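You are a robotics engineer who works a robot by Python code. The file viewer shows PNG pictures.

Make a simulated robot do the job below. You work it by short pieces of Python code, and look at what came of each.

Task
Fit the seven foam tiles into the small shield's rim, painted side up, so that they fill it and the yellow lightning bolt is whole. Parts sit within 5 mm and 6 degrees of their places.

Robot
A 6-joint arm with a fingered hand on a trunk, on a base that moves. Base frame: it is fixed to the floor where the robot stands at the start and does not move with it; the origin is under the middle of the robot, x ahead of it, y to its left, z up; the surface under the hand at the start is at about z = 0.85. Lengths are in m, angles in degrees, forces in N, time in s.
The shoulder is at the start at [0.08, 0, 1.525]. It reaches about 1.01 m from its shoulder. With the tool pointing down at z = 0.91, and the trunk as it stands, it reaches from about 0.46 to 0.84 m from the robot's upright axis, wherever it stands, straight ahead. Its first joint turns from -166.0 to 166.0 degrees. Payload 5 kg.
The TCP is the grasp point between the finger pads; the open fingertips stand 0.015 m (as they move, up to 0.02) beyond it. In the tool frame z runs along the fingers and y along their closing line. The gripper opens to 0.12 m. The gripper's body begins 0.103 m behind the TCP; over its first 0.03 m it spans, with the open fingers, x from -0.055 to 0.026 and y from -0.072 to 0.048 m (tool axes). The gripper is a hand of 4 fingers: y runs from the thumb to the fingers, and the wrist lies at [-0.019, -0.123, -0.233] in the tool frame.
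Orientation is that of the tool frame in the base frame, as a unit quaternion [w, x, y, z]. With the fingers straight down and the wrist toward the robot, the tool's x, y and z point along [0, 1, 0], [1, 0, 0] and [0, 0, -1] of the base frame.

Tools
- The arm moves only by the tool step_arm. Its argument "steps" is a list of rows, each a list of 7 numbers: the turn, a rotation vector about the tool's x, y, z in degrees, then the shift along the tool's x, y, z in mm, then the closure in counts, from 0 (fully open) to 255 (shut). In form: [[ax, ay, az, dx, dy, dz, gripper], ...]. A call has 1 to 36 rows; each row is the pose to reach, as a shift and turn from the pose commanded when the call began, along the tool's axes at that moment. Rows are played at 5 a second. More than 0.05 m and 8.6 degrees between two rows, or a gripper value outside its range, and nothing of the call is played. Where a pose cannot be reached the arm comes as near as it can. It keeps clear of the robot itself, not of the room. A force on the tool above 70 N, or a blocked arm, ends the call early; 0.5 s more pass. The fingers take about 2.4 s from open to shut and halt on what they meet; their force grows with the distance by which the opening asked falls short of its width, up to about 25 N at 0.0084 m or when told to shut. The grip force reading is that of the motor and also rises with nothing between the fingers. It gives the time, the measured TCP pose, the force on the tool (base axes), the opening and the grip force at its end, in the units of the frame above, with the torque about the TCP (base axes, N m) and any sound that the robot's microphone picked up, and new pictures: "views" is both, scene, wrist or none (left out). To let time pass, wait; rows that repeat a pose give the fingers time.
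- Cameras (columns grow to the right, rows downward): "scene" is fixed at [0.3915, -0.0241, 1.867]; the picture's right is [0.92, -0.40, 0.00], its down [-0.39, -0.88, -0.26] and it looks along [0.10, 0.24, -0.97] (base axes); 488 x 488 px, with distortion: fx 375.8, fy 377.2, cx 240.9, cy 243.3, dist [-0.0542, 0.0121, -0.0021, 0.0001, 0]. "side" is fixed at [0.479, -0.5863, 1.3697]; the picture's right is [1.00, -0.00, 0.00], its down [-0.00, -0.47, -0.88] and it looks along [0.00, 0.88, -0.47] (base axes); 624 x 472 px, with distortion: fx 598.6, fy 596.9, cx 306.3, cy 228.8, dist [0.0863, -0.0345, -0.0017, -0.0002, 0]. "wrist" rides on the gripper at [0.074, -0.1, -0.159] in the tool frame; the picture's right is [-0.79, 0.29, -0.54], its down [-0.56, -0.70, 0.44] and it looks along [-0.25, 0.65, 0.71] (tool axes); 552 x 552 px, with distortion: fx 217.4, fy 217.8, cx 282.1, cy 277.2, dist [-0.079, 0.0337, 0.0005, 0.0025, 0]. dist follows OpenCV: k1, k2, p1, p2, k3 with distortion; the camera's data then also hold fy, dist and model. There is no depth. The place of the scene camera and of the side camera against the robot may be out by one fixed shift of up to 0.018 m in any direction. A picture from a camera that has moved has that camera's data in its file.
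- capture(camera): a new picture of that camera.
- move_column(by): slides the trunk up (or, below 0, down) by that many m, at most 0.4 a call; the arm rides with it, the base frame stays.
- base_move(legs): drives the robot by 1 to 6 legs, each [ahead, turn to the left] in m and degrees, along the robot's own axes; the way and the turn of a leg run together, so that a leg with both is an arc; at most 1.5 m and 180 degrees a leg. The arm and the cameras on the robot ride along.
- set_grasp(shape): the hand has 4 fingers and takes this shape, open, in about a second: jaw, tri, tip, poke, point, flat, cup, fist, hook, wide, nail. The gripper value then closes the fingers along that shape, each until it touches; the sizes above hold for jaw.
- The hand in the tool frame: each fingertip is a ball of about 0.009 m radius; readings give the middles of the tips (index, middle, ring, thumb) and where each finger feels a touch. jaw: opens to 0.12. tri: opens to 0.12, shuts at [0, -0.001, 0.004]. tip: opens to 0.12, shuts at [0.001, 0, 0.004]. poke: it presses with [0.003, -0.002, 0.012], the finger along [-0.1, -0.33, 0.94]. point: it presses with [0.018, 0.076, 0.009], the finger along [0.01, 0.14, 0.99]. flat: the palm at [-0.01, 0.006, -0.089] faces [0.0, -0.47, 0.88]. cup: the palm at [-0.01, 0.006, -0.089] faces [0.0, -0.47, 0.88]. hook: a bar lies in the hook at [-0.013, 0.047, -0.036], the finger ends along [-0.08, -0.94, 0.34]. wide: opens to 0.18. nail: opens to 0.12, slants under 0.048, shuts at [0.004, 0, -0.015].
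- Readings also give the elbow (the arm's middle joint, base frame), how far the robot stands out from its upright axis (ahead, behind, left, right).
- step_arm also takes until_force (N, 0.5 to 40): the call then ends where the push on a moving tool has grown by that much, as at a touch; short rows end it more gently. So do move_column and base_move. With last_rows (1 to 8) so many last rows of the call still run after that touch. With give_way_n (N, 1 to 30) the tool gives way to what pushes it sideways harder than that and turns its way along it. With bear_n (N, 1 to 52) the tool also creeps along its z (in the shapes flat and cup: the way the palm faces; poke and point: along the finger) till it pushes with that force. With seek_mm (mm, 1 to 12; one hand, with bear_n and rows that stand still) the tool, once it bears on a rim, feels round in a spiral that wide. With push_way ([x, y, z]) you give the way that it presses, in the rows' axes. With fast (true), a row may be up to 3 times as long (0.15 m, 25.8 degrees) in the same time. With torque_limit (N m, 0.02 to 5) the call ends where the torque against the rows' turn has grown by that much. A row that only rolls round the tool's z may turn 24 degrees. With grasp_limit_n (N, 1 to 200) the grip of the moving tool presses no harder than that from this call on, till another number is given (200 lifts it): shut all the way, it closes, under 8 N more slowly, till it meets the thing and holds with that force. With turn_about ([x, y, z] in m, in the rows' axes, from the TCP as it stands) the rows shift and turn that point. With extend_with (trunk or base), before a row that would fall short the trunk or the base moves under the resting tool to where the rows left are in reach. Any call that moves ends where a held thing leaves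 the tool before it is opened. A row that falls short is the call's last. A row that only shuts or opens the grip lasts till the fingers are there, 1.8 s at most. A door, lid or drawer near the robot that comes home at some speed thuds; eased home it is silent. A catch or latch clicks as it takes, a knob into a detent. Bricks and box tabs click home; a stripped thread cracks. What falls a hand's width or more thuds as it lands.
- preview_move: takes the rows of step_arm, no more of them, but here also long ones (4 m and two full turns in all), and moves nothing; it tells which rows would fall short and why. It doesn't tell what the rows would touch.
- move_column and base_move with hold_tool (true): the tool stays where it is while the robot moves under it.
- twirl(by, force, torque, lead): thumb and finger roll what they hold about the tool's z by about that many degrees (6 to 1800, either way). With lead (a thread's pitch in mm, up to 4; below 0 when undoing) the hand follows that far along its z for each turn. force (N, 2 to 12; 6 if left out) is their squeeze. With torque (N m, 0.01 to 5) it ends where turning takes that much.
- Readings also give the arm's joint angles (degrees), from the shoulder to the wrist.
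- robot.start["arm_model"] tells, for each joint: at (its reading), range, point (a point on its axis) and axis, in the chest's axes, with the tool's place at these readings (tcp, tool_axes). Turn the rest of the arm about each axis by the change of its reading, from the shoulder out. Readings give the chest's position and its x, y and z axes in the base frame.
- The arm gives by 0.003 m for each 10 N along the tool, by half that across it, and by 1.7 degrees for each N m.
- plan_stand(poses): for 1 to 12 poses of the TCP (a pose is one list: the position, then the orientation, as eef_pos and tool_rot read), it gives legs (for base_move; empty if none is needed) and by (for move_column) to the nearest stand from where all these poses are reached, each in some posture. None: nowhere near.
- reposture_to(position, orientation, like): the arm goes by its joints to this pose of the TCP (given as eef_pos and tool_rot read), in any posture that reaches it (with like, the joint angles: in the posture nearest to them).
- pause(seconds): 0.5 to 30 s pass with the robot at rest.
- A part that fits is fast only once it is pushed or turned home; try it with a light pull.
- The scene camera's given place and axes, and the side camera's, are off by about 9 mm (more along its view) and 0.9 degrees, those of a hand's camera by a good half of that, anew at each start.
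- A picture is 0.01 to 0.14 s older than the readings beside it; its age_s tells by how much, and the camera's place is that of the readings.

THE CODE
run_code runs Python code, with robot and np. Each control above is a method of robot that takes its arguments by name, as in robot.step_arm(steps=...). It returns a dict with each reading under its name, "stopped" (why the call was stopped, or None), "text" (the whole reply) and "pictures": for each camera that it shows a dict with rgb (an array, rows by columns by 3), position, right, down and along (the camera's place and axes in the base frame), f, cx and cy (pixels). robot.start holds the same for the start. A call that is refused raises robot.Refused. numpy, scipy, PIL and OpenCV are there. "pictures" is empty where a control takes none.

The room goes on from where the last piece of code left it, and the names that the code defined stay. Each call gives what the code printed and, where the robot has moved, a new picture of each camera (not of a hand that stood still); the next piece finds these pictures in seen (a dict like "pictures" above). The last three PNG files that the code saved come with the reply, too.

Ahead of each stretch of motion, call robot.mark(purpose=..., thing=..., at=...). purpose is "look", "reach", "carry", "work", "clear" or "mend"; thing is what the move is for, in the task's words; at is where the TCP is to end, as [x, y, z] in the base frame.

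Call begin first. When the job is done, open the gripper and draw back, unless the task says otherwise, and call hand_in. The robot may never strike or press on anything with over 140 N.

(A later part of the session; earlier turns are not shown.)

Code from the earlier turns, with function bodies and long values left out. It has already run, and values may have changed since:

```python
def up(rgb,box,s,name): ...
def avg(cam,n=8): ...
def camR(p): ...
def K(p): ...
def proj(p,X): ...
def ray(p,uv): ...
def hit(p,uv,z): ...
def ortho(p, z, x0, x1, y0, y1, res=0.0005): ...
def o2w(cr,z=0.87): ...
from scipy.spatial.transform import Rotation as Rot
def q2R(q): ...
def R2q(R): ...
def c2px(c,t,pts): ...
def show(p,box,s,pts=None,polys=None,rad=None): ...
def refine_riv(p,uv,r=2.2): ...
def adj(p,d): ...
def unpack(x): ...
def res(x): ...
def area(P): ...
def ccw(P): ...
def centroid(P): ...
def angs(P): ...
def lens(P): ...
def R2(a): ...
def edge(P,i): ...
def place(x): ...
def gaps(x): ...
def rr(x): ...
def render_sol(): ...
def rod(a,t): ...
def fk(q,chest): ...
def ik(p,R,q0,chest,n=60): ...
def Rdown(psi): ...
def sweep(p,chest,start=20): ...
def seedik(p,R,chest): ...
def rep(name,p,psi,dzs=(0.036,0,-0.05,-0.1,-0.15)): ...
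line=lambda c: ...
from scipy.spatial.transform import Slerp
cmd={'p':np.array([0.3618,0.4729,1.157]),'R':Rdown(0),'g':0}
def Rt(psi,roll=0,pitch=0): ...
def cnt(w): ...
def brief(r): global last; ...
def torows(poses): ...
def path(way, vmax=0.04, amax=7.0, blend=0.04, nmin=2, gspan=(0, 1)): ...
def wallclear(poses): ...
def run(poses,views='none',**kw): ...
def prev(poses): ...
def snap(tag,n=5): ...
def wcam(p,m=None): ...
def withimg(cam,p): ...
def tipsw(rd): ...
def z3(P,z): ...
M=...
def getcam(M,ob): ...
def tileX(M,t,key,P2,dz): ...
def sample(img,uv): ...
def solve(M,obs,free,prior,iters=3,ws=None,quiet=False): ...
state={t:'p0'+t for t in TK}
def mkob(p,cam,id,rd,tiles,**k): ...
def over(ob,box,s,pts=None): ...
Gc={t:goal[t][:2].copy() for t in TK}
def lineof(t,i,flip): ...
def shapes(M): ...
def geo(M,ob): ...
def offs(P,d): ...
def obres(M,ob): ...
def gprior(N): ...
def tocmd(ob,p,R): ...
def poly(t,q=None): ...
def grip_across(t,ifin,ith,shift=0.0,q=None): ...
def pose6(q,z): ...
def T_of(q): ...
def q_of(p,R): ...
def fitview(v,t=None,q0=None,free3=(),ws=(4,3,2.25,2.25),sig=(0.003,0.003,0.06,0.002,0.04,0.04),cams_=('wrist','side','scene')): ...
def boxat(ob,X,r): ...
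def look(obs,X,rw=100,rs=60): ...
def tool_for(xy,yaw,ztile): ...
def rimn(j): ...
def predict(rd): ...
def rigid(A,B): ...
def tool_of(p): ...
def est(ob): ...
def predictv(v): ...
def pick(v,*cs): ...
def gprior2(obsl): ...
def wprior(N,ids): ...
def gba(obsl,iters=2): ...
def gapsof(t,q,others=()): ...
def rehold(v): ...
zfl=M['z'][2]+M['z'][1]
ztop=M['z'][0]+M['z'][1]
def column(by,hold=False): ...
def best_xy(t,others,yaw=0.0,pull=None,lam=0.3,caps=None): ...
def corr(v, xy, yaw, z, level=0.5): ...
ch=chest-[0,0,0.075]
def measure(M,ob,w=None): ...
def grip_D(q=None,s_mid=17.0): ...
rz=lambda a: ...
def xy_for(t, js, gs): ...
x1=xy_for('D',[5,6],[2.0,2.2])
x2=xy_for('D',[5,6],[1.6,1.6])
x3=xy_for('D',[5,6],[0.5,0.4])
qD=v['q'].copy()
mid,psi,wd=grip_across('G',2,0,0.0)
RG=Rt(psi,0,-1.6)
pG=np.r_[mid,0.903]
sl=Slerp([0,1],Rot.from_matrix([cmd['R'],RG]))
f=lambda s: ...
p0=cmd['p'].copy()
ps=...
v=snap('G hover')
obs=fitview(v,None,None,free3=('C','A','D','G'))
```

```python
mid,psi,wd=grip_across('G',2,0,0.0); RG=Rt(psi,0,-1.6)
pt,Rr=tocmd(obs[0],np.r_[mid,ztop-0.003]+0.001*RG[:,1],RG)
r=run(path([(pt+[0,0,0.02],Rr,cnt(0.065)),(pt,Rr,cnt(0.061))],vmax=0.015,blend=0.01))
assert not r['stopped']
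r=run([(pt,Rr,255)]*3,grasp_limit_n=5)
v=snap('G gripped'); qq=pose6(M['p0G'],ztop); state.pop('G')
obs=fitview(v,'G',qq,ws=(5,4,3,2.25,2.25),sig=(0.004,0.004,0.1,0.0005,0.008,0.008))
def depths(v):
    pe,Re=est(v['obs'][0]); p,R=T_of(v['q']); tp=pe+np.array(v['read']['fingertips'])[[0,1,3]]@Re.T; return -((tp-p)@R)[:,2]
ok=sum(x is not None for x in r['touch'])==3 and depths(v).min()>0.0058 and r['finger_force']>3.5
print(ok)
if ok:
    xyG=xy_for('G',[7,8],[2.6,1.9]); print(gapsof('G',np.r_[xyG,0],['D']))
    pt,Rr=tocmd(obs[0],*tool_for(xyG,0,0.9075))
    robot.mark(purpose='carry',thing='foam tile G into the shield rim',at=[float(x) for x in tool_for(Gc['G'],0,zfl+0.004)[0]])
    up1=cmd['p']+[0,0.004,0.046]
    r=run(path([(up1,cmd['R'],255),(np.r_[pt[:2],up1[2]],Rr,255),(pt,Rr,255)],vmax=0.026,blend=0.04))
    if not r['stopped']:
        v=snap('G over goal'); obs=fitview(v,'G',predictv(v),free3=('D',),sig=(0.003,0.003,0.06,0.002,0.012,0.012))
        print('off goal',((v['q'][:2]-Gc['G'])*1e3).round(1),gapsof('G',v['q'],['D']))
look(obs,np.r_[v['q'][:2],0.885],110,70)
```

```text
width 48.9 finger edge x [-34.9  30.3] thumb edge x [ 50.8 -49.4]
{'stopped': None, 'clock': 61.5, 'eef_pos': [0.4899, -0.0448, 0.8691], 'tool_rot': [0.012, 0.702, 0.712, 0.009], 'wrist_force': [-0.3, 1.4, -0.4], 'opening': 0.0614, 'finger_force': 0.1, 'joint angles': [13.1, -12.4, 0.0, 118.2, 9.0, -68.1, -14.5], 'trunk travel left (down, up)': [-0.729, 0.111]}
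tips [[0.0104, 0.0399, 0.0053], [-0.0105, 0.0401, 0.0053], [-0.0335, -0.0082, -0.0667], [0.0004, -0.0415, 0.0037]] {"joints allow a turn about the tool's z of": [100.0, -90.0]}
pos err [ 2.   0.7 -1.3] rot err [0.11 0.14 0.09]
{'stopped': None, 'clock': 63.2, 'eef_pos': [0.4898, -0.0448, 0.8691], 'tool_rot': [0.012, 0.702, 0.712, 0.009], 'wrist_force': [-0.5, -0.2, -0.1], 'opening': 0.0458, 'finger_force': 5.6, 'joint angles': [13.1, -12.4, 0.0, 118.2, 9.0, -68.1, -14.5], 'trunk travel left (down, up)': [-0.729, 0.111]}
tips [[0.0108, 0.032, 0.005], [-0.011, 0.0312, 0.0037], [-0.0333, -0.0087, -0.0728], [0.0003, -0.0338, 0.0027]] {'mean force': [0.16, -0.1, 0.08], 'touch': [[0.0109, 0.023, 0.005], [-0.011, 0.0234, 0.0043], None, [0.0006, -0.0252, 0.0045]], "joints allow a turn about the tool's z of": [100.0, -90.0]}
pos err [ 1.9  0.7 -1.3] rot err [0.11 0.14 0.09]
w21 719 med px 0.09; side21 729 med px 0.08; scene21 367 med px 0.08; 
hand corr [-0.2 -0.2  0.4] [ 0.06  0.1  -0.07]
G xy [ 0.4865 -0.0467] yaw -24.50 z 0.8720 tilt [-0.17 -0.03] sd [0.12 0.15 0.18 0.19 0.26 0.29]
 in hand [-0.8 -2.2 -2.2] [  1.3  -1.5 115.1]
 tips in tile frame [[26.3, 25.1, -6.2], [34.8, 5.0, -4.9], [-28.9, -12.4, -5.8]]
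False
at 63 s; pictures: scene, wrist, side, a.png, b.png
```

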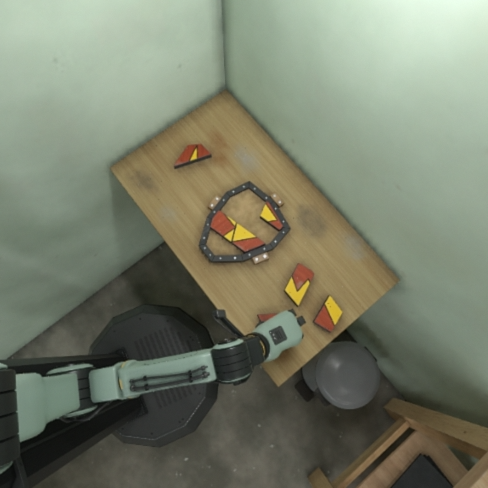

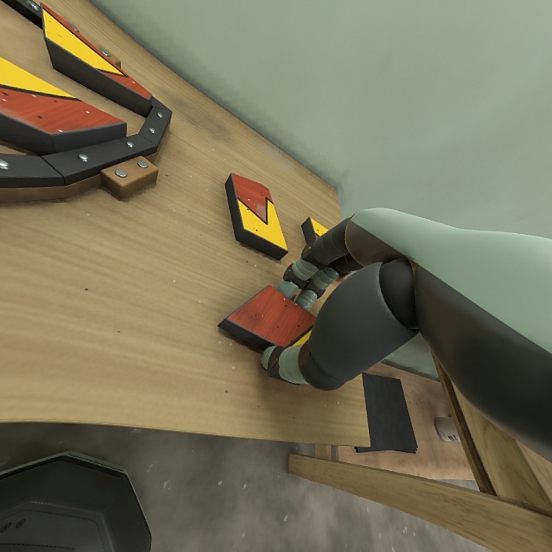

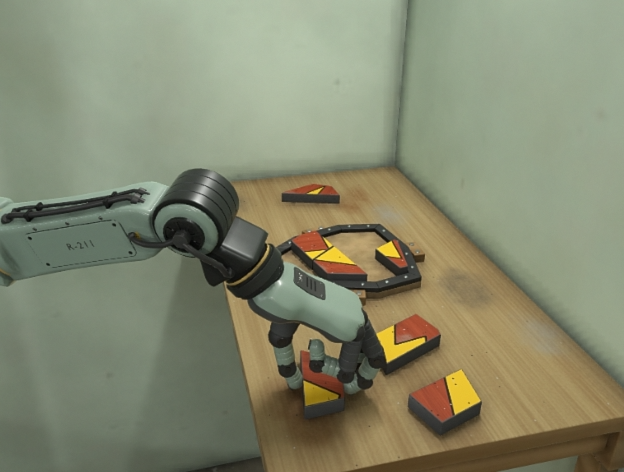

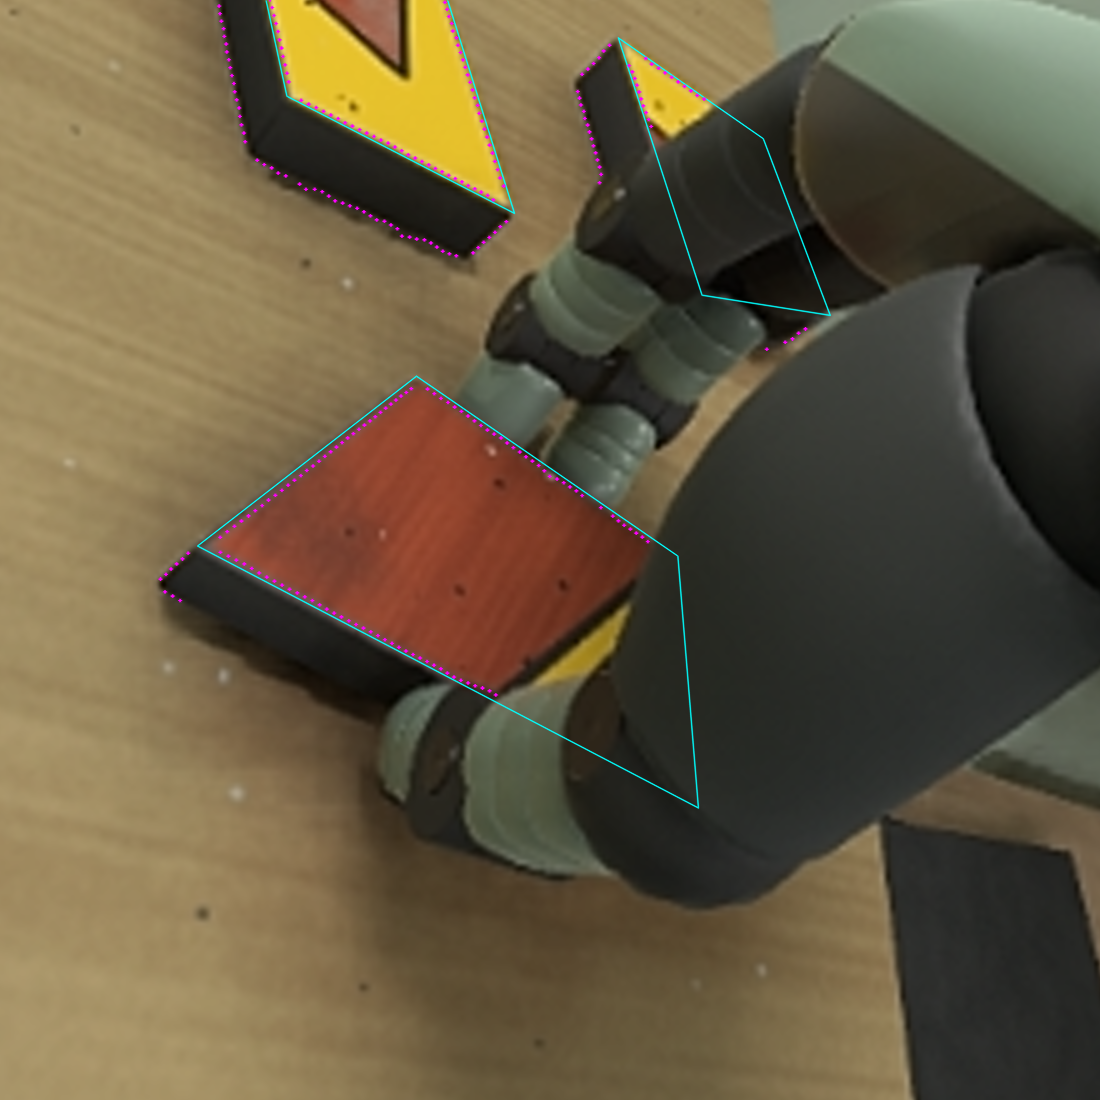

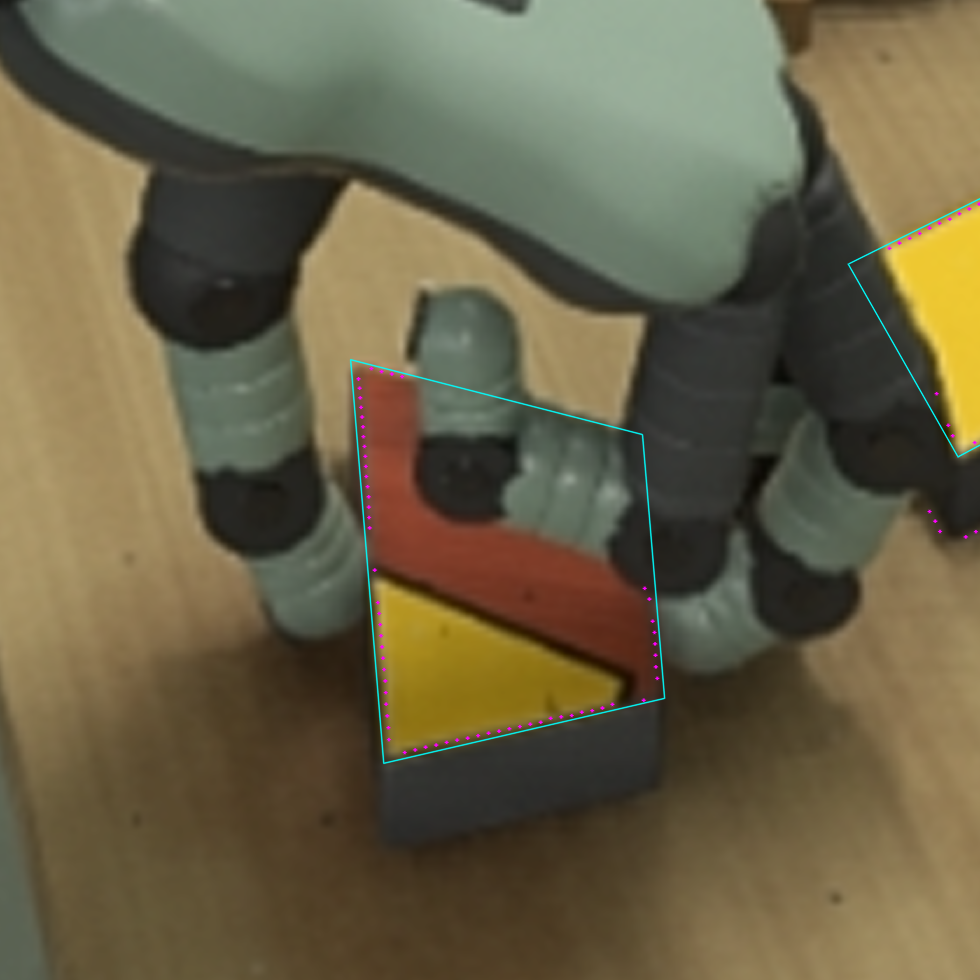

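```python
robot.mark(purpose='carry',thing='foam tile G into the shield rim',at=[float(x) for x in tool_for(Gc['G'],0,zfl+0.004)[0]])
p0=cmd['p'].copy()
r=run(path([(p0+[0,0.003,0.012],cmd['R'],255),(p0+[0,0.06,0.026],rz(3)@cmd['R'],255)],vmax=0.013,blend=0.015))
v=snap('G lifted'); obs=fitview(v,'G',predictv(v),sig=(0.003,0.003,0.06,0.003,0.04,0.04))
```

```text
{'stopped': None, 'clock': 65.2, 'eef_pos': [0.4908, 0.0139, 0.8948], 'tool_rot': [0.012, 0.683, 0.73, 0.01], 'wrist_force': [-0.3, 0.8, 0.3], 'opening': 0.0458, 'finger_force': 4.2, 'joint angles': [2.5, -12.4, 0.0, 122.5, 4.0, -71.7, -6.4], 'trunk travel left (down, up)': [-0.729, 0.111]}
tips [[0.0108, 0.032, 0.005], [-0.011, 0.0312, 0.0037], [-0.0329, -0.0058, -0.0759], [0.0003, -0.0338, 0.0027]] {'touch': [[0.0108, 0.0231, 0.0048], [-0.0114, 0.023, 0.0043], None, [0.001, -0.0261, 0.0036]], "joints allow a turn about the tool's z of": [90.0, -90.0]}
pos err [ 2.9 -0.6 -1.6] rot err [0.14 0.08 0.09]
w22 1023 med px 0.12; side22 632 med px 0.07; scene22 353 med px 0.08; 
hand corr [-0.9  0.7 -0.4] [-0.05  0.2  -0.03]
G xy [0.4869 0.0134] yaw -21.55 z 0.8979 tilt [-0.4  -0.03] sd [0.11 0.16 0.19 0.2  0.29 0.35]
 in hand [-0.8 -2.7 -2.6] [  0.9  -1.6 115.3]
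 tips in tile frame [[26.6, 25.4, -6.6], [35.1, 5.4, -5.4], [-28.4, -12.2, -6.1]]
at 65 s; pictures: scene, wrist, side
```

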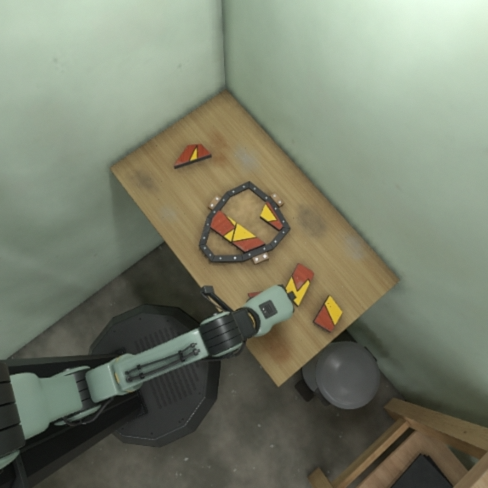

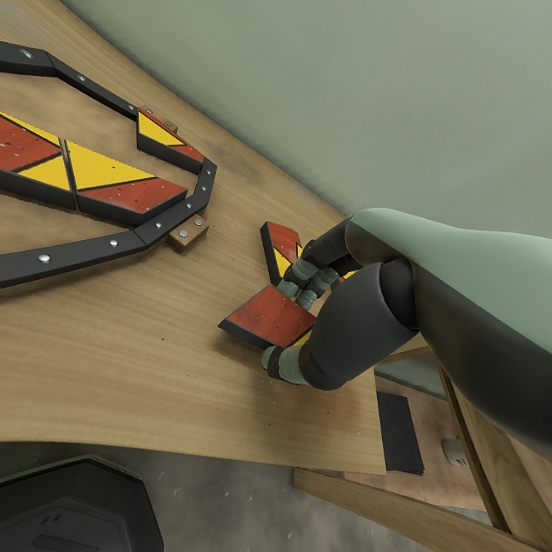

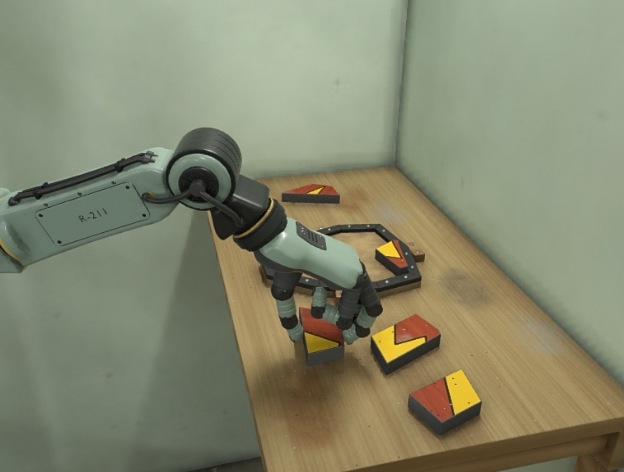

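```python
xyG=xy_for('G',[7,8],[3.8,2.2]); print(gapsof('G',np.r_[xyG,0],['D']))
pt,Rr=tocmd(obs[0],*tool_for(xyG,0,0.9075))
p0=cmd['p'].copy(); sl=Slerp([0,1],Rot.from_matrix([cmd['R'],Rr])); f=lambda s:sl(s).as_matrix()
r=run(path([(p0+[0.008,0.05,0.02],f(0.2),255),(np.r_[pt[:2],p0[2]+0.02],Rr,255),(pt,Rr,255)],vmax=0.024,blend=0.025))
if not r['stopped']:
    v=snap('G over goal'); obs=fitview(v,'G',predictv(v),free3=('D',),sig=(0.003,0.003,0.06,0.002,0.012,0.012))
    print('off goal',((v['q'][:2]-Gc['G'])*1e3).round(1),gapsof('G',v['q'],['D']))
look(obs,np.r_[v['q'][:2],0.885],110,70)
```

```text
{'X3D': [1.4, 1.5], 'r7': [3.8, 3.8], 'r8': [2.2, 2.2]}
{'stopped': None, 'clock': 68.5, 'eef_pos': [0.5752, 0.2994, 0.9056], 'tool_rot': [0.005, 0.536, 0.844, 0.012], 'wrist_force': [-0.2, 0.1, 0.3], 'opening': 0.0458, 'finger_force': 4.5, 'joint angles': [-30.1, 10.9, 0.0, 98.8, -2.9, -71.3, 5.0], 'trunk travel left (down, up)': [-0.729, 0.111]}
tips [[0.0108, 0.032, 0.005], [-0.011, 0.0312, 0.0037], [-0.0329, -0.0058, -0.0759], [0.0003, -0.0338, 0.0027]] {'touch': [[0.0104, 0.0229, 0.0047], [-0.0103, 0.0237, 0.0047], None, [0.0003, -0.0266, 0.0042]], "joints allow a turn about the tool's z of": [110.0, -150.0]}
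pos err [ 1.   0.9 -0.4] rot err [ 0.03  0.43 -0.1 ]
w23 1374 med px 0.12; side23 728 med px 0.08; scene23 240 med px 0.08; 
hand corr [-1.2  1.2  1. ] [0.07 0.16 0.  ]
G xy [0.5726 0.2965] yaw -0.18 z 0.9084 tilt [-0.33 -0.02] sd [0.15 0.14 0.27 0.19 0.27 0.34]
 in hand [-0.9 -2.6 -2.5] [  0.4  -2.  115.4]
 tips in tile frame [[26.4, 25.5, -6.4], [35.0, 5.5, -5.4], [-28.6, -12.2, -6.1]]
D off goal [-0.5  0.5] yaw -0.44 sd [0.15 0.2  0.34]
off goal [-3.7 -1.4] {'X3D': [2.6, 2.8], 'r7': [4.8, 4.6], 'r8': [2.0, 1.8]}
at 69 s; pictures: scene, wrist, side, a.png, b.png
```

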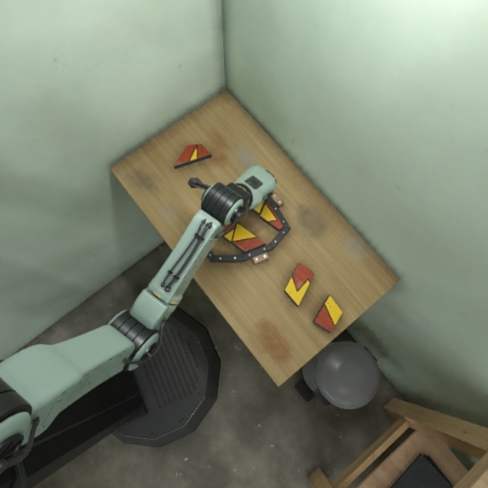

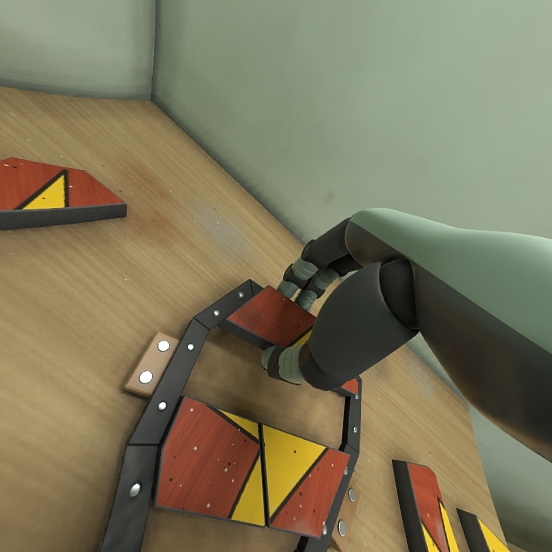

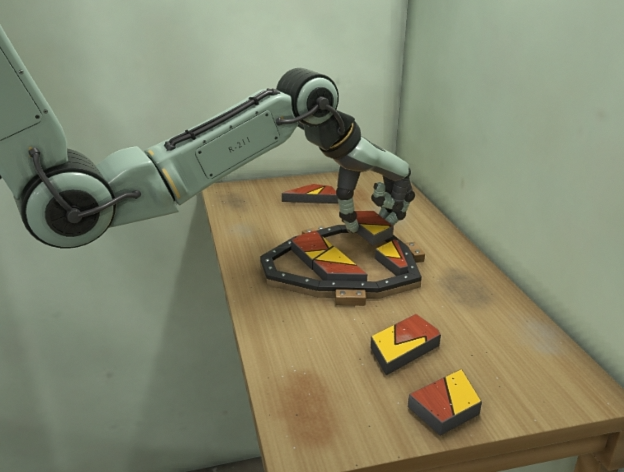

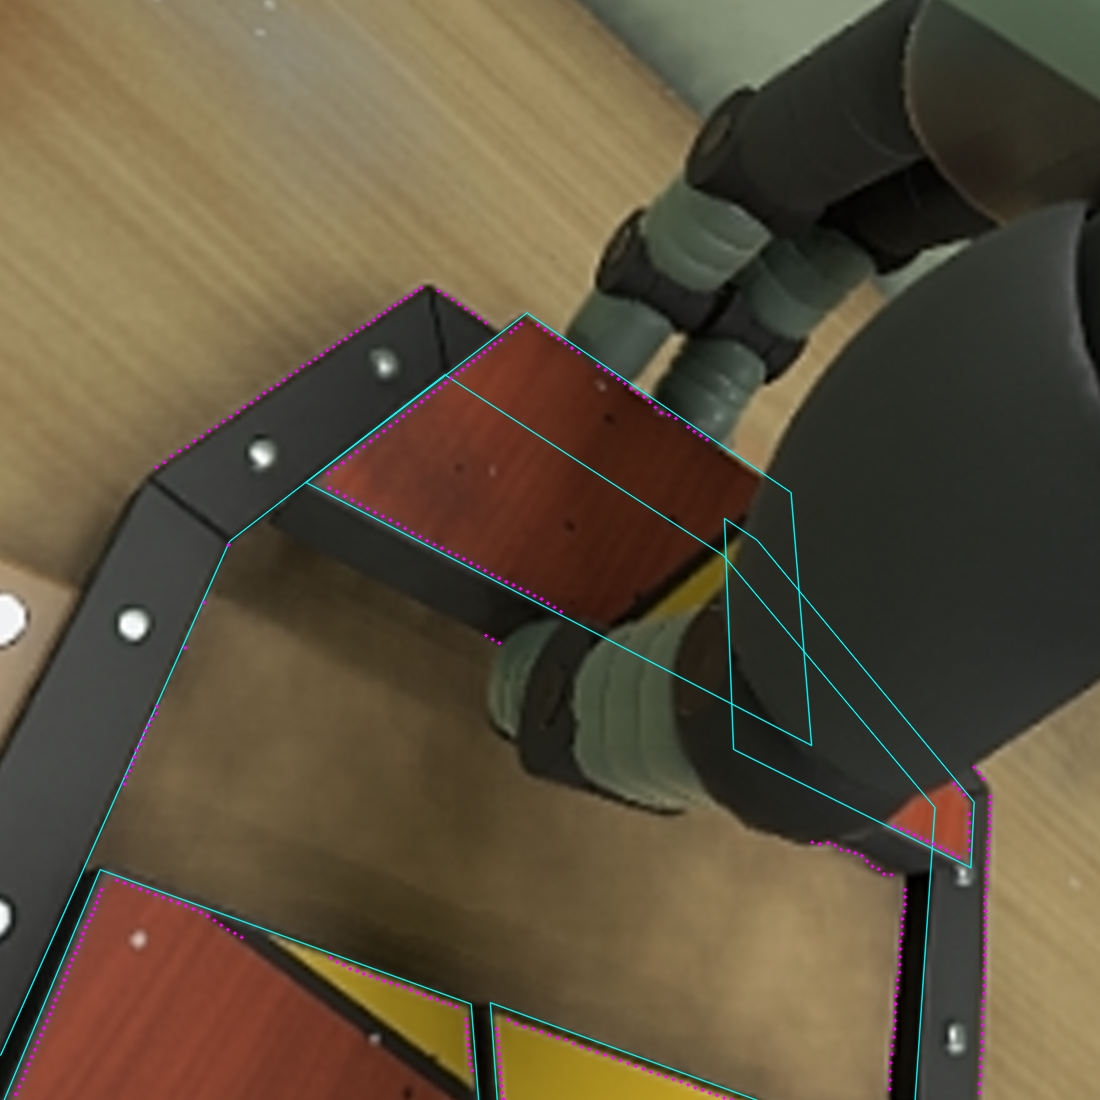

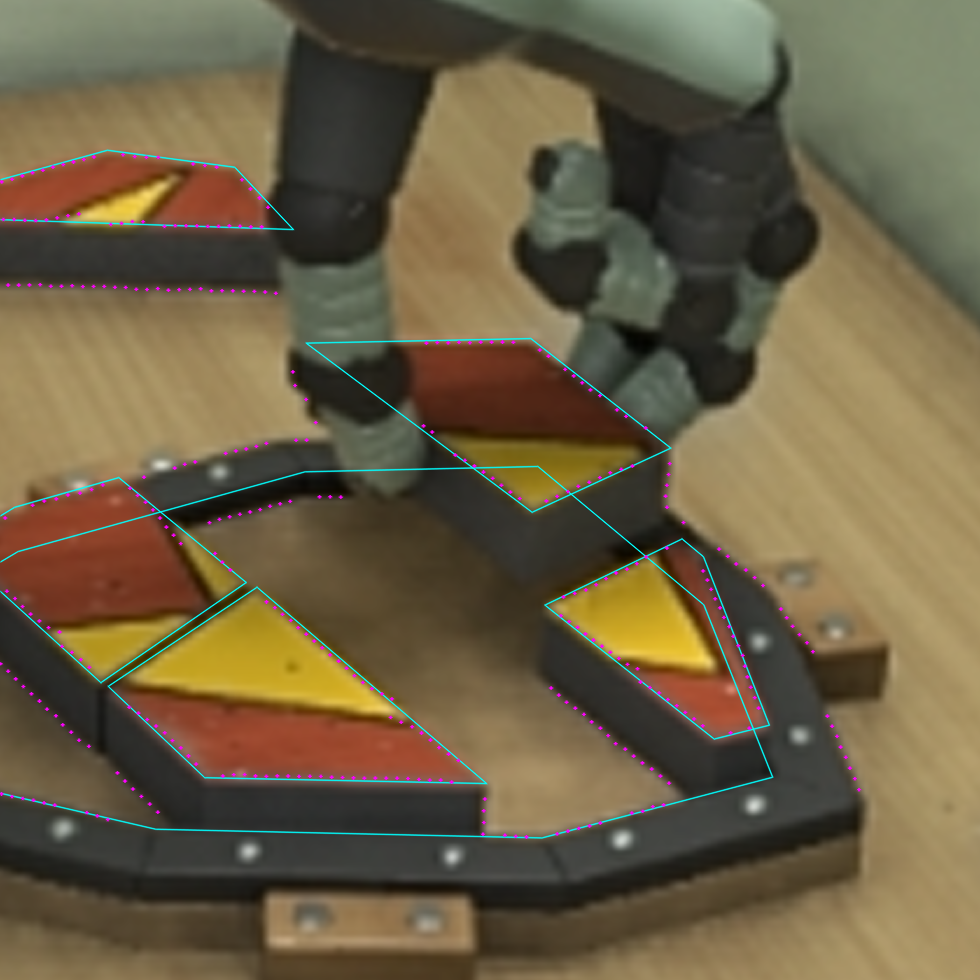

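```python
x1=xy_for('G',[7,8],[3.8,2.0]); x2=xy_for('G',[7,8],[2.0,1.4]); x3=xy_for('G',[7,8],[0.1,0.5])
r=run([(*corr(v,x1,0,z),255) for z in(0.9055,0.901,0.896,0.8915,0.8890)]+[(*corr(v,x2,0,0.8884),255),(*corr(v,x3,0,0.8884),255)],until_force=3)
v=snap('G down'); obs=fitview(v,'G',predictv(v),free3=('D',),sig=(0.003,0.003,0.06,0.002,0.012,0.012)); look(obs,np.r_[Gc['G'],0.885],110,70)
print('off goal',((v['q'][:2]-Gc['G'])*1e3).round(1),gapsof('G',v['q'],['D']))
```

```text
{'stopped': None, 'clock': 70.2, 'eef_pos': [0.5801, 0.3, 0.885], 'tool_rot': [0.004, 0.533, 0.846, 0.017], 'wrist_force': [-0.7, 0.3, -0.8], 'opening': 0.0458, 'finger_force': 5.4, 'joint angles': [-29.8, 10.8, 0.0, 95.4, -2.4, -67.4, 4.6], 'trunk travel left (down, up)': [-0.729, 0.111]}
tips [[0.0108, 0.032, 0.005], [-0.0111, 0.0296, 0.0036], [-0.0329, -0.0058, -0.0759], [0.0003, -0.0338, 0.0027]] {'touch': [[0.0111, 0.0227, 0.0052], [-0.0111, 0.0227, 0.0046], None, [0.0013, -0.0257, 0.0039]], "joints allow a turn about the tool's z of": [140.0, -130.0]}
pos err [ 1.6 -0.2 -1.1] rot err [0.41 0.21 0.14]
w24 1223 med px 0.13; side24 699 med px 0.07; scene24 237 med px 0.08; 
hand corr [0.1 0.5 0.1] [ 0.    0.1  -0.06]
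G xy [0.5764 0.2982] yaw -0.14 z 0.8885 tilt [-0.48 -0.  ] sd [0.19 0.14 0.27 0.21 0.27 0.36]
 in hand [-0.8 -3.1 -3. ] [  0.2  -2.5 115.7]
 tips in tile frame [[26.7, 25.9, -6.6], [34.0, 5.1, -5.7], [-28.0, -12.1, -6.7]]
D off goal [-0.4  0.5] yaw -0.64 sd [0.16 0.2  0.37]
off goal [0.1 0.3] {'X3D': [1.4, 1.8], 'r7': [0.7, 0.5], 'r8': [0.5, 0.4]}
at 70 s; pictures: scene, wrist, side, a.png, b.png
```

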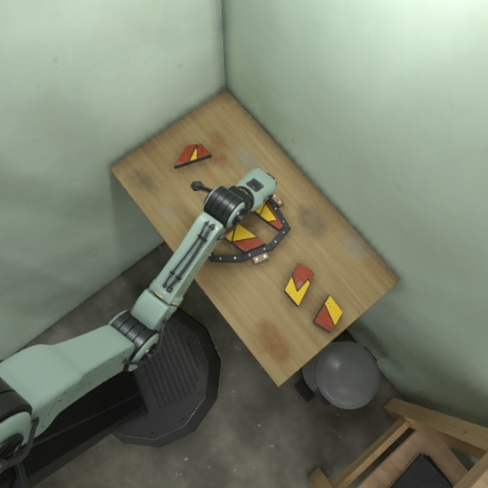

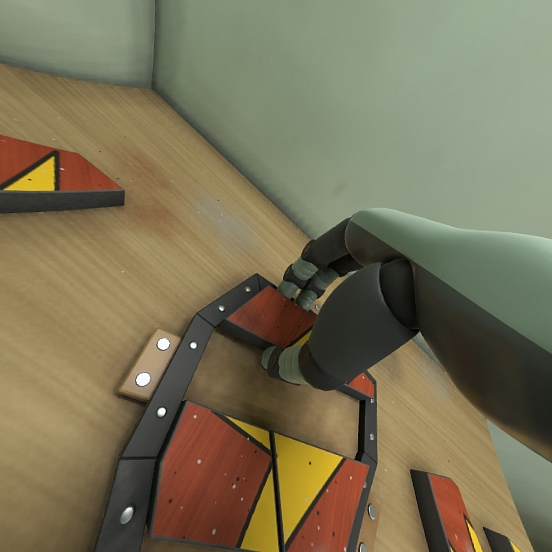

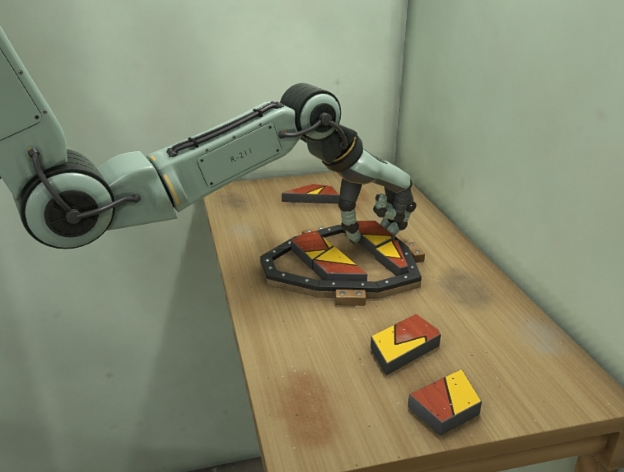

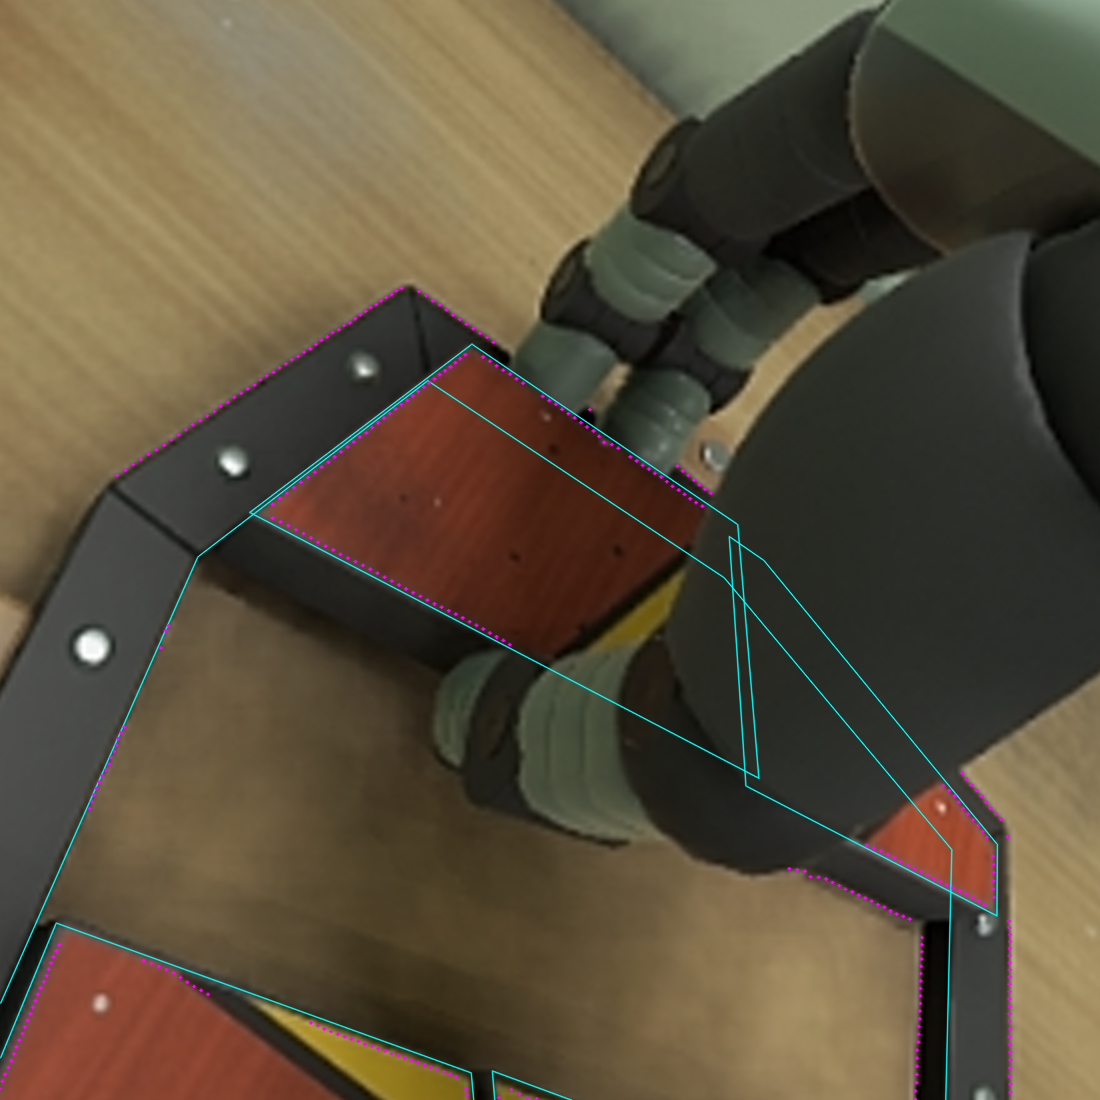

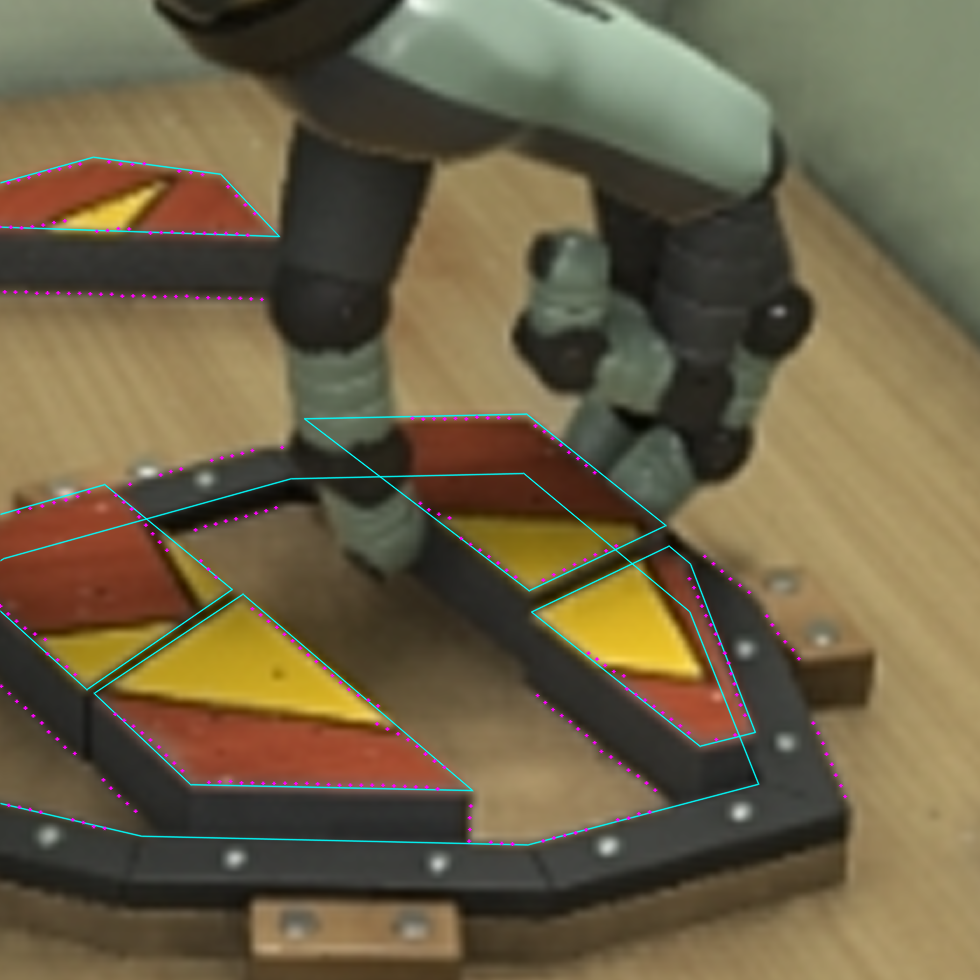

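```python
robot.mark(purpose='clear',thing='foam tile G',at=[float(cmd['p'][0]),float(cmd['p'][1]),0.92])
M['pfG']=v['q'][:3].copy(); state['G']='pfG'
r=run([(cmd['p'],cmd['R'],cnt(0.058))])
mid,psi,wd=grip_across('E',3,0,0.0); print(mid,psi)
RE=Rt(psi,0,-1.0); pE=np.r_[mid,0.903]
robot.mark(purpose='reach',thing='large foam tile (E)',at=[float(mid[0]),float(mid[1]),0.868])
sl=Slerp([0,1],Rot.from_matrix([cmd['R'],RE])); f=lambda s:sl(s).as_matrix(); p0=cmd['p'].copy()
ps=path([(p0+[0,0,0.038],f(0.0),cnt(0.060)),(pE+[0,0.008,0.018],f(0.97),cnt(wd+0.018)),(pE,RE,cnt(wd+0.018))],vmax=0.026,amax=7.5,blend=0.03)
print(len(ps),wallclear(ps))
r=run(ps)
v=snap('E hover'); obs=fitview(v,None,None,free3=('C','A','D','G','E')); look(obs,np.r_[M['p0E'][:2],ztop],90,70)
print(gapsof('G',M['pfG'],['D']),gapsof('E',np.r_[Gc['E'],0],['C','D','G']),gapsof('F',np.r_[Gc['F'],0],['A','G']))
```

```text
{'stopped': None, 'clock': 71.7, 'eef_pos': [0.5802, 0.2999, 0.8852], 'tool_rot': [0.004, 0.533, 0.846, 0.017], 'wrist_force': [-0.2, -0.3, 0.5], 'opening': 0.0574, 'finger_force': 0.1, 'joint angles': [-29.8, 10.8, 0.0, 95.4, -2.4, -67.4, 4.6], 'trunk travel left (down, up)': [-0.729, 0.111]}
tips [[0.0099, 0.0369, 0.0049], [-0.0117, 0.0371, 0.0042], [-0.0326, -0.0084, -0.066], [-0.0006, -0.0406, 0.0036]] {'mean force': [-0.28, 0.15, -0.16], "joints allow a turn about the tool's z of": [140.0, -130.0]}
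pos err [ 1.7 -0.3 -0.9] rot err [0.41 0.21 0.14]
width 92.5 finger edge x [-13.1  29.1] thumb edge x [ 24.7 -28. ]
[0.5986091  0.03382761] 34.0722624805842
15 [0.273 0.104]
{'stopped': None, 'clock': 75.2, 'eef_pos': [0.6007, 0.0338, 0.9022], 'tool_rot': [0.003, 0.47, 0.883, 0.011], 'wrist_force': [-0.4, 0.5, 0.8], 'opening': 0.1112, 'finger_force': 0.0, 'joint angles': [7.3, 8.3, 0.0, 101.8, 24.6, -80.6, -38.8], 'trunk travel left (down, up)': [-0.729, 0.111]}
tips [[0.0122, 0.0636, 0.0044], [-0.0104, 0.0642, 0.0054], [-0.0326, -0.0084, -0.066], [-0.0004, -0.066, 0.0034]] {"joints allow a turn about the tool's z of": [130.0, -80.0]}
pos err [ 2.1 -0.  -0.8] rot err [ 0.39 -0.07 -0.12]
w25 1150 med px 0.10; side25 471 med px 0.07; scene25 309 med px 0.09; 
hand corr [1.4 0.7 0.5] [ 0.   -0.01 -0.07]
C off goal [ 0.9 -0.1] yaw 0.40 sd [0.09 0.12 0.17]
A off goal [-0.5 -0.3] yaw 0.88 sd [0.11 0.14 0.18]
D off goal [-0.1 -0.1] yaw 0.28 sd [0.14 0.19 0.29]
G off goal [-0.1  0.6] yaw -0.15 sd [0.15 0.18 0.27]
E off goal [  36.  -182.6] yaw 98.78 sd [0.08 0.12 0.17]
{'X3D': [2.5, 2.1], 'r7': [0.7, 0.6], 'r8': [0.3, 0.1]} {'L2C': [1.4, 0.7], 'r4': [0.8, 0.8], 'r5': [0.8, 0.8], 'L3D': [1.9, 1.6], 'L3G': [2.0, 2.0]} {'r0': [0.8, 0.8], 'L2A': [3.0, 2.1], 'L3G': [2.0, 2.2]}
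at 75 s; pictures: scene, wrist, side, a.png, b.png
```

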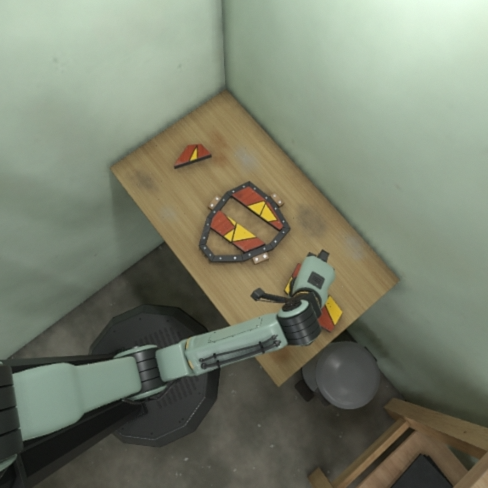

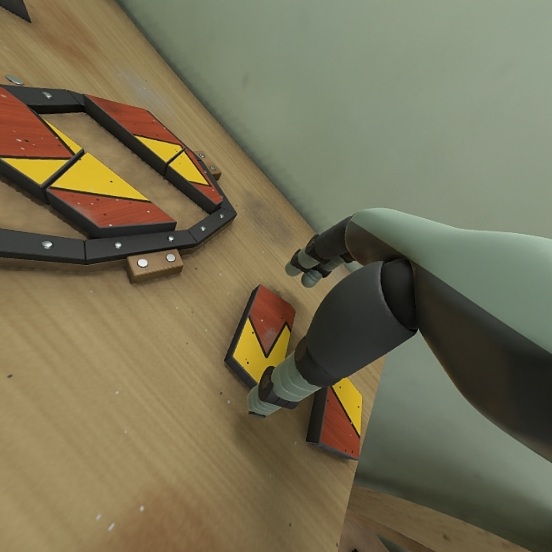

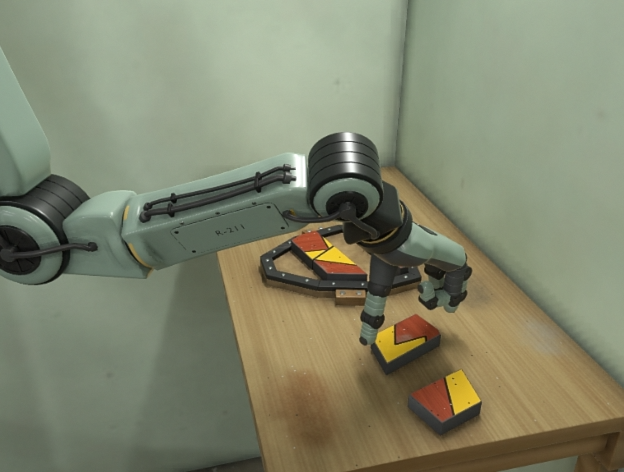

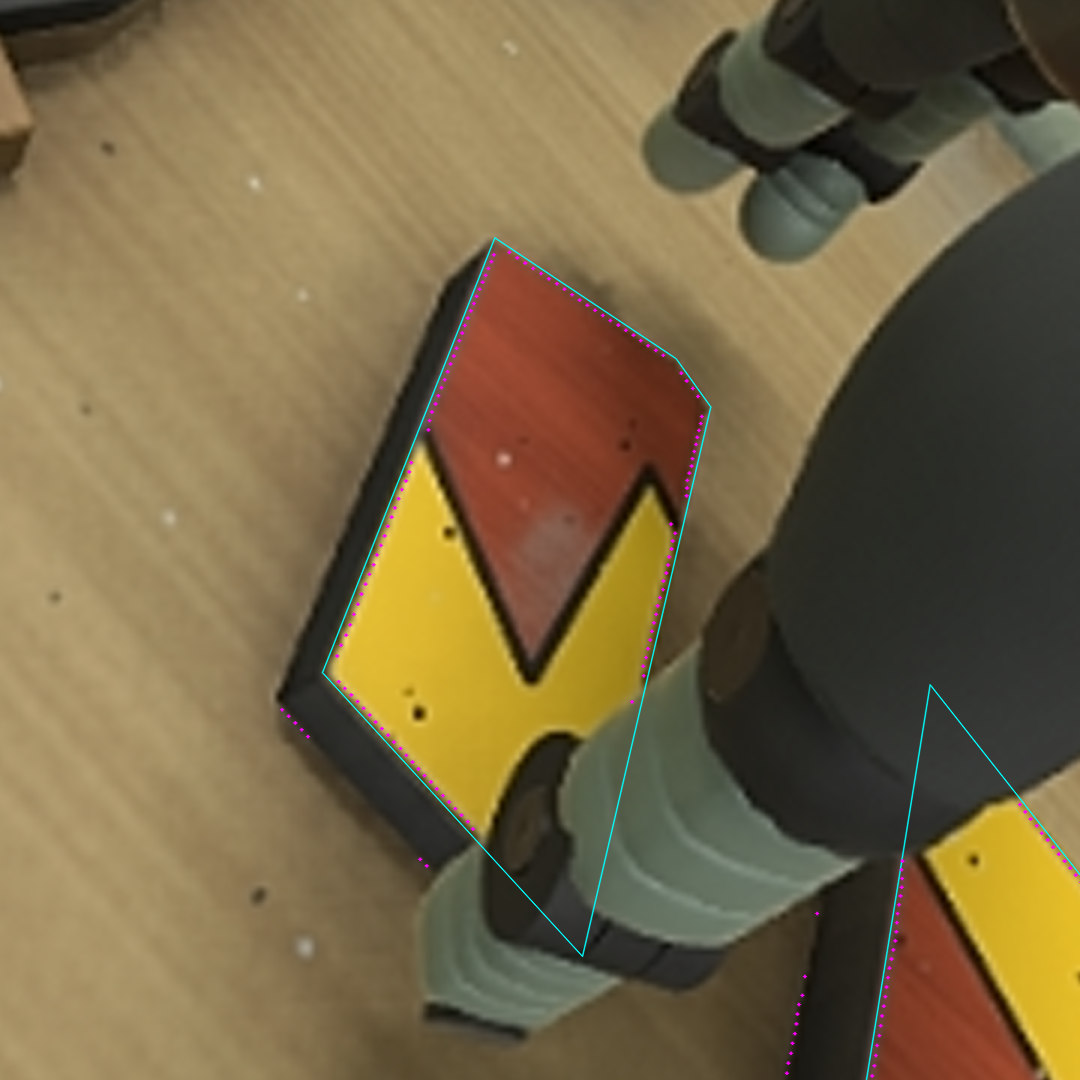

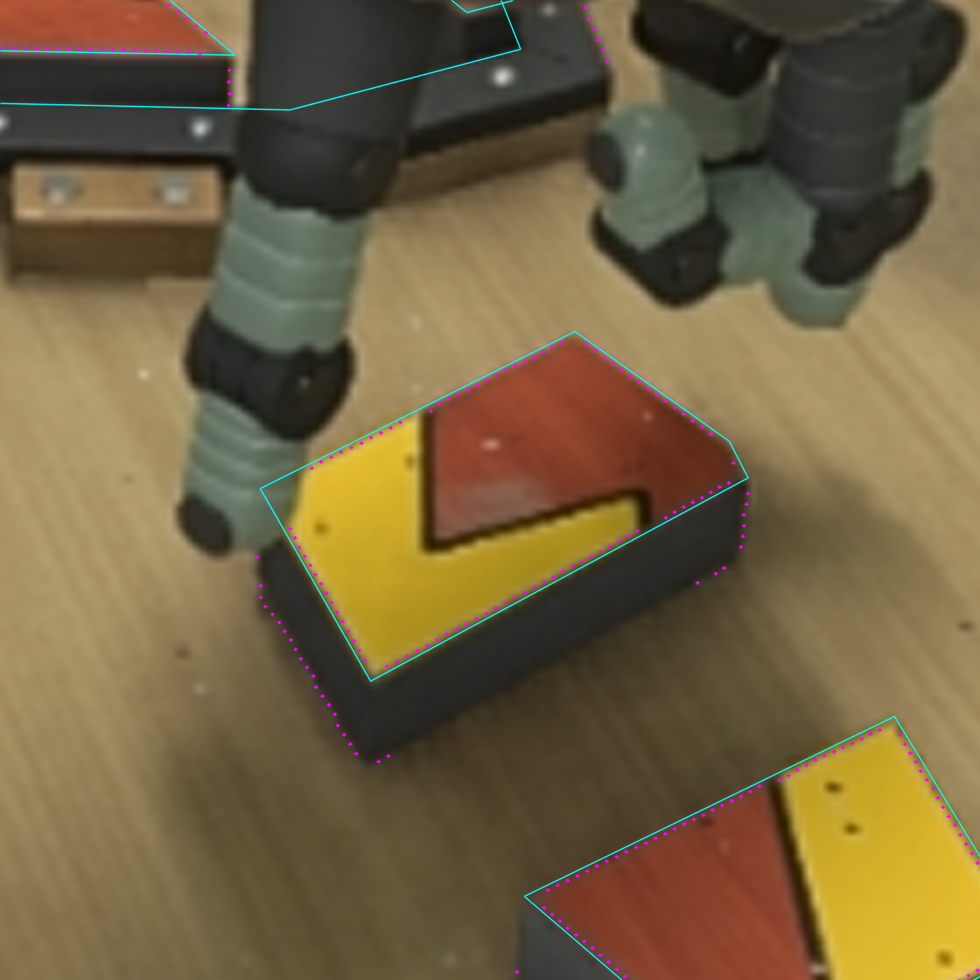

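```python
mid,psi,wd=grip_across('E',3,0,0.005); RE=Rt(psi,0,-1.5)
print(seedik(np.r_[Gc['E'],0.912],rz(-98.7)@RE,ch))
pt,Rr=tocmd(obs[0],np.r_[mid,ztop-0.0038]+0.0008*RE[:,1],RE)
r=run(path([(pt+[0,0,0.02],Rr,cnt(wd+0.017)),(pt,Rr,cnt(wd+0.013))],vmax=0.015,blend=0.01))
assert not r['stopped']
r=run([(pt,Rr,255)]*4,grasp_limit_n=5)
v=snap('E gripped'); qq=pose6(M['p0E'],ztop); state.pop('E')
obs=fitview(v,'E',qq,ws=(5,4,3,2.25,2.25),sig=(0.004,0.004,0.1,0.0005,0.008,0.008)); look(obs,np.r_[v['q'][:2],ztop],90,60)
```

```text
width 90.7 finger edge x [-18.1  24.1] thumb edge x [ 19.7 -33. ]
(array([ -38.3168866 ,   21.29013794,    0.        ,   84.73145658,
        -40.36991042, -110.429439  ,   89.70416609]), np.float64(4.724216297031543e-06))
{'stopped': None, 'clock': 76.6, 'eef_pos': [0.5985, 0.0404, 0.8665], 'tool_rot': [0.007, 0.466, 0.885, 0.01], 'wrist_force': [0.2, -0.1, -1.0], 'opening': 0.1047, 'finger_force': 0.1, 'joint angles': [6.6, 6.8, 0.0, 97.4, 24.9, -74.9, -41.3], 'trunk travel left (down, up)': [-0.729, 0.111]}
tips [[0.0109, 0.0599, 0.006], [-0.0106, 0.0599, 0.0045], [-0.0326, -0.0084, -0.066], [0.0, -0.0619, 0.0038]] {"joints allow a turn about the tool's z of": [140.0, -100.0]}
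pos err [ 2.2  1.3 -1.9] rot err [0.07 0.1  0.24]
{'stopped': None, 'clock': 78.5, 'eef_pos': [0.5985, 0.0404, 0.8669], 'tool_rot': [0.007, 0.466, 0.885, 0.01], 'wrist_force': [0.7, 0.0, 0.7], 'opening': 0.091, 'finger_force': 4.9, 'joint angles': [6.6, 6.8, 0.0, 97.5, 24.9, -75.0, -41.3], 'trunk travel left (down, up)': [-0.729, 0.111]}
tips [[0.0119, 0.0521, 0.0043], [-0.0108, 0.0523, 0.0051], [-0.0328, -0.0071, -0.0717], [-0.0005, -0.0562, 0.0039]] {'mean force': [-0.07, 0.2, 0.07], 'touch': [[0.0107, 0.0442, 0.0048], [-0.0113, 0.0437, 0.0047], None, [-0.0025, -0.0482, 0.0037]], "joints allow a turn about the tool's z of": [140.0, -100.0]}
pos err [ 2.2  1.3 -1.5] rot err [0.07 0.1  0.24]
w26 1103 med px 0.10; side26 287 med px 0.06; scene26 314 med px 0.10; 
hand corr [-1.1  0.5  0.3] [ 0.05  0.12 -0.  ]
E xy [0.5981 0.0317] yaw 99.51 z 0.8722 tilt [ 0.21 -0.35] sd [0.1  0.11 0.16 0.13 0.21 0.19]
 in hand [-6.8 -3.4 -5.5] [ 0.8 -0.1 25. ]
 tips in tile frame [[40.4, -42.5, -9.1], [20.0, -52.3, -9.8], [-16.6, 50.4, -10.2]]
at 79 s; pictures: scene, wrist, side, a.png, b.png
```

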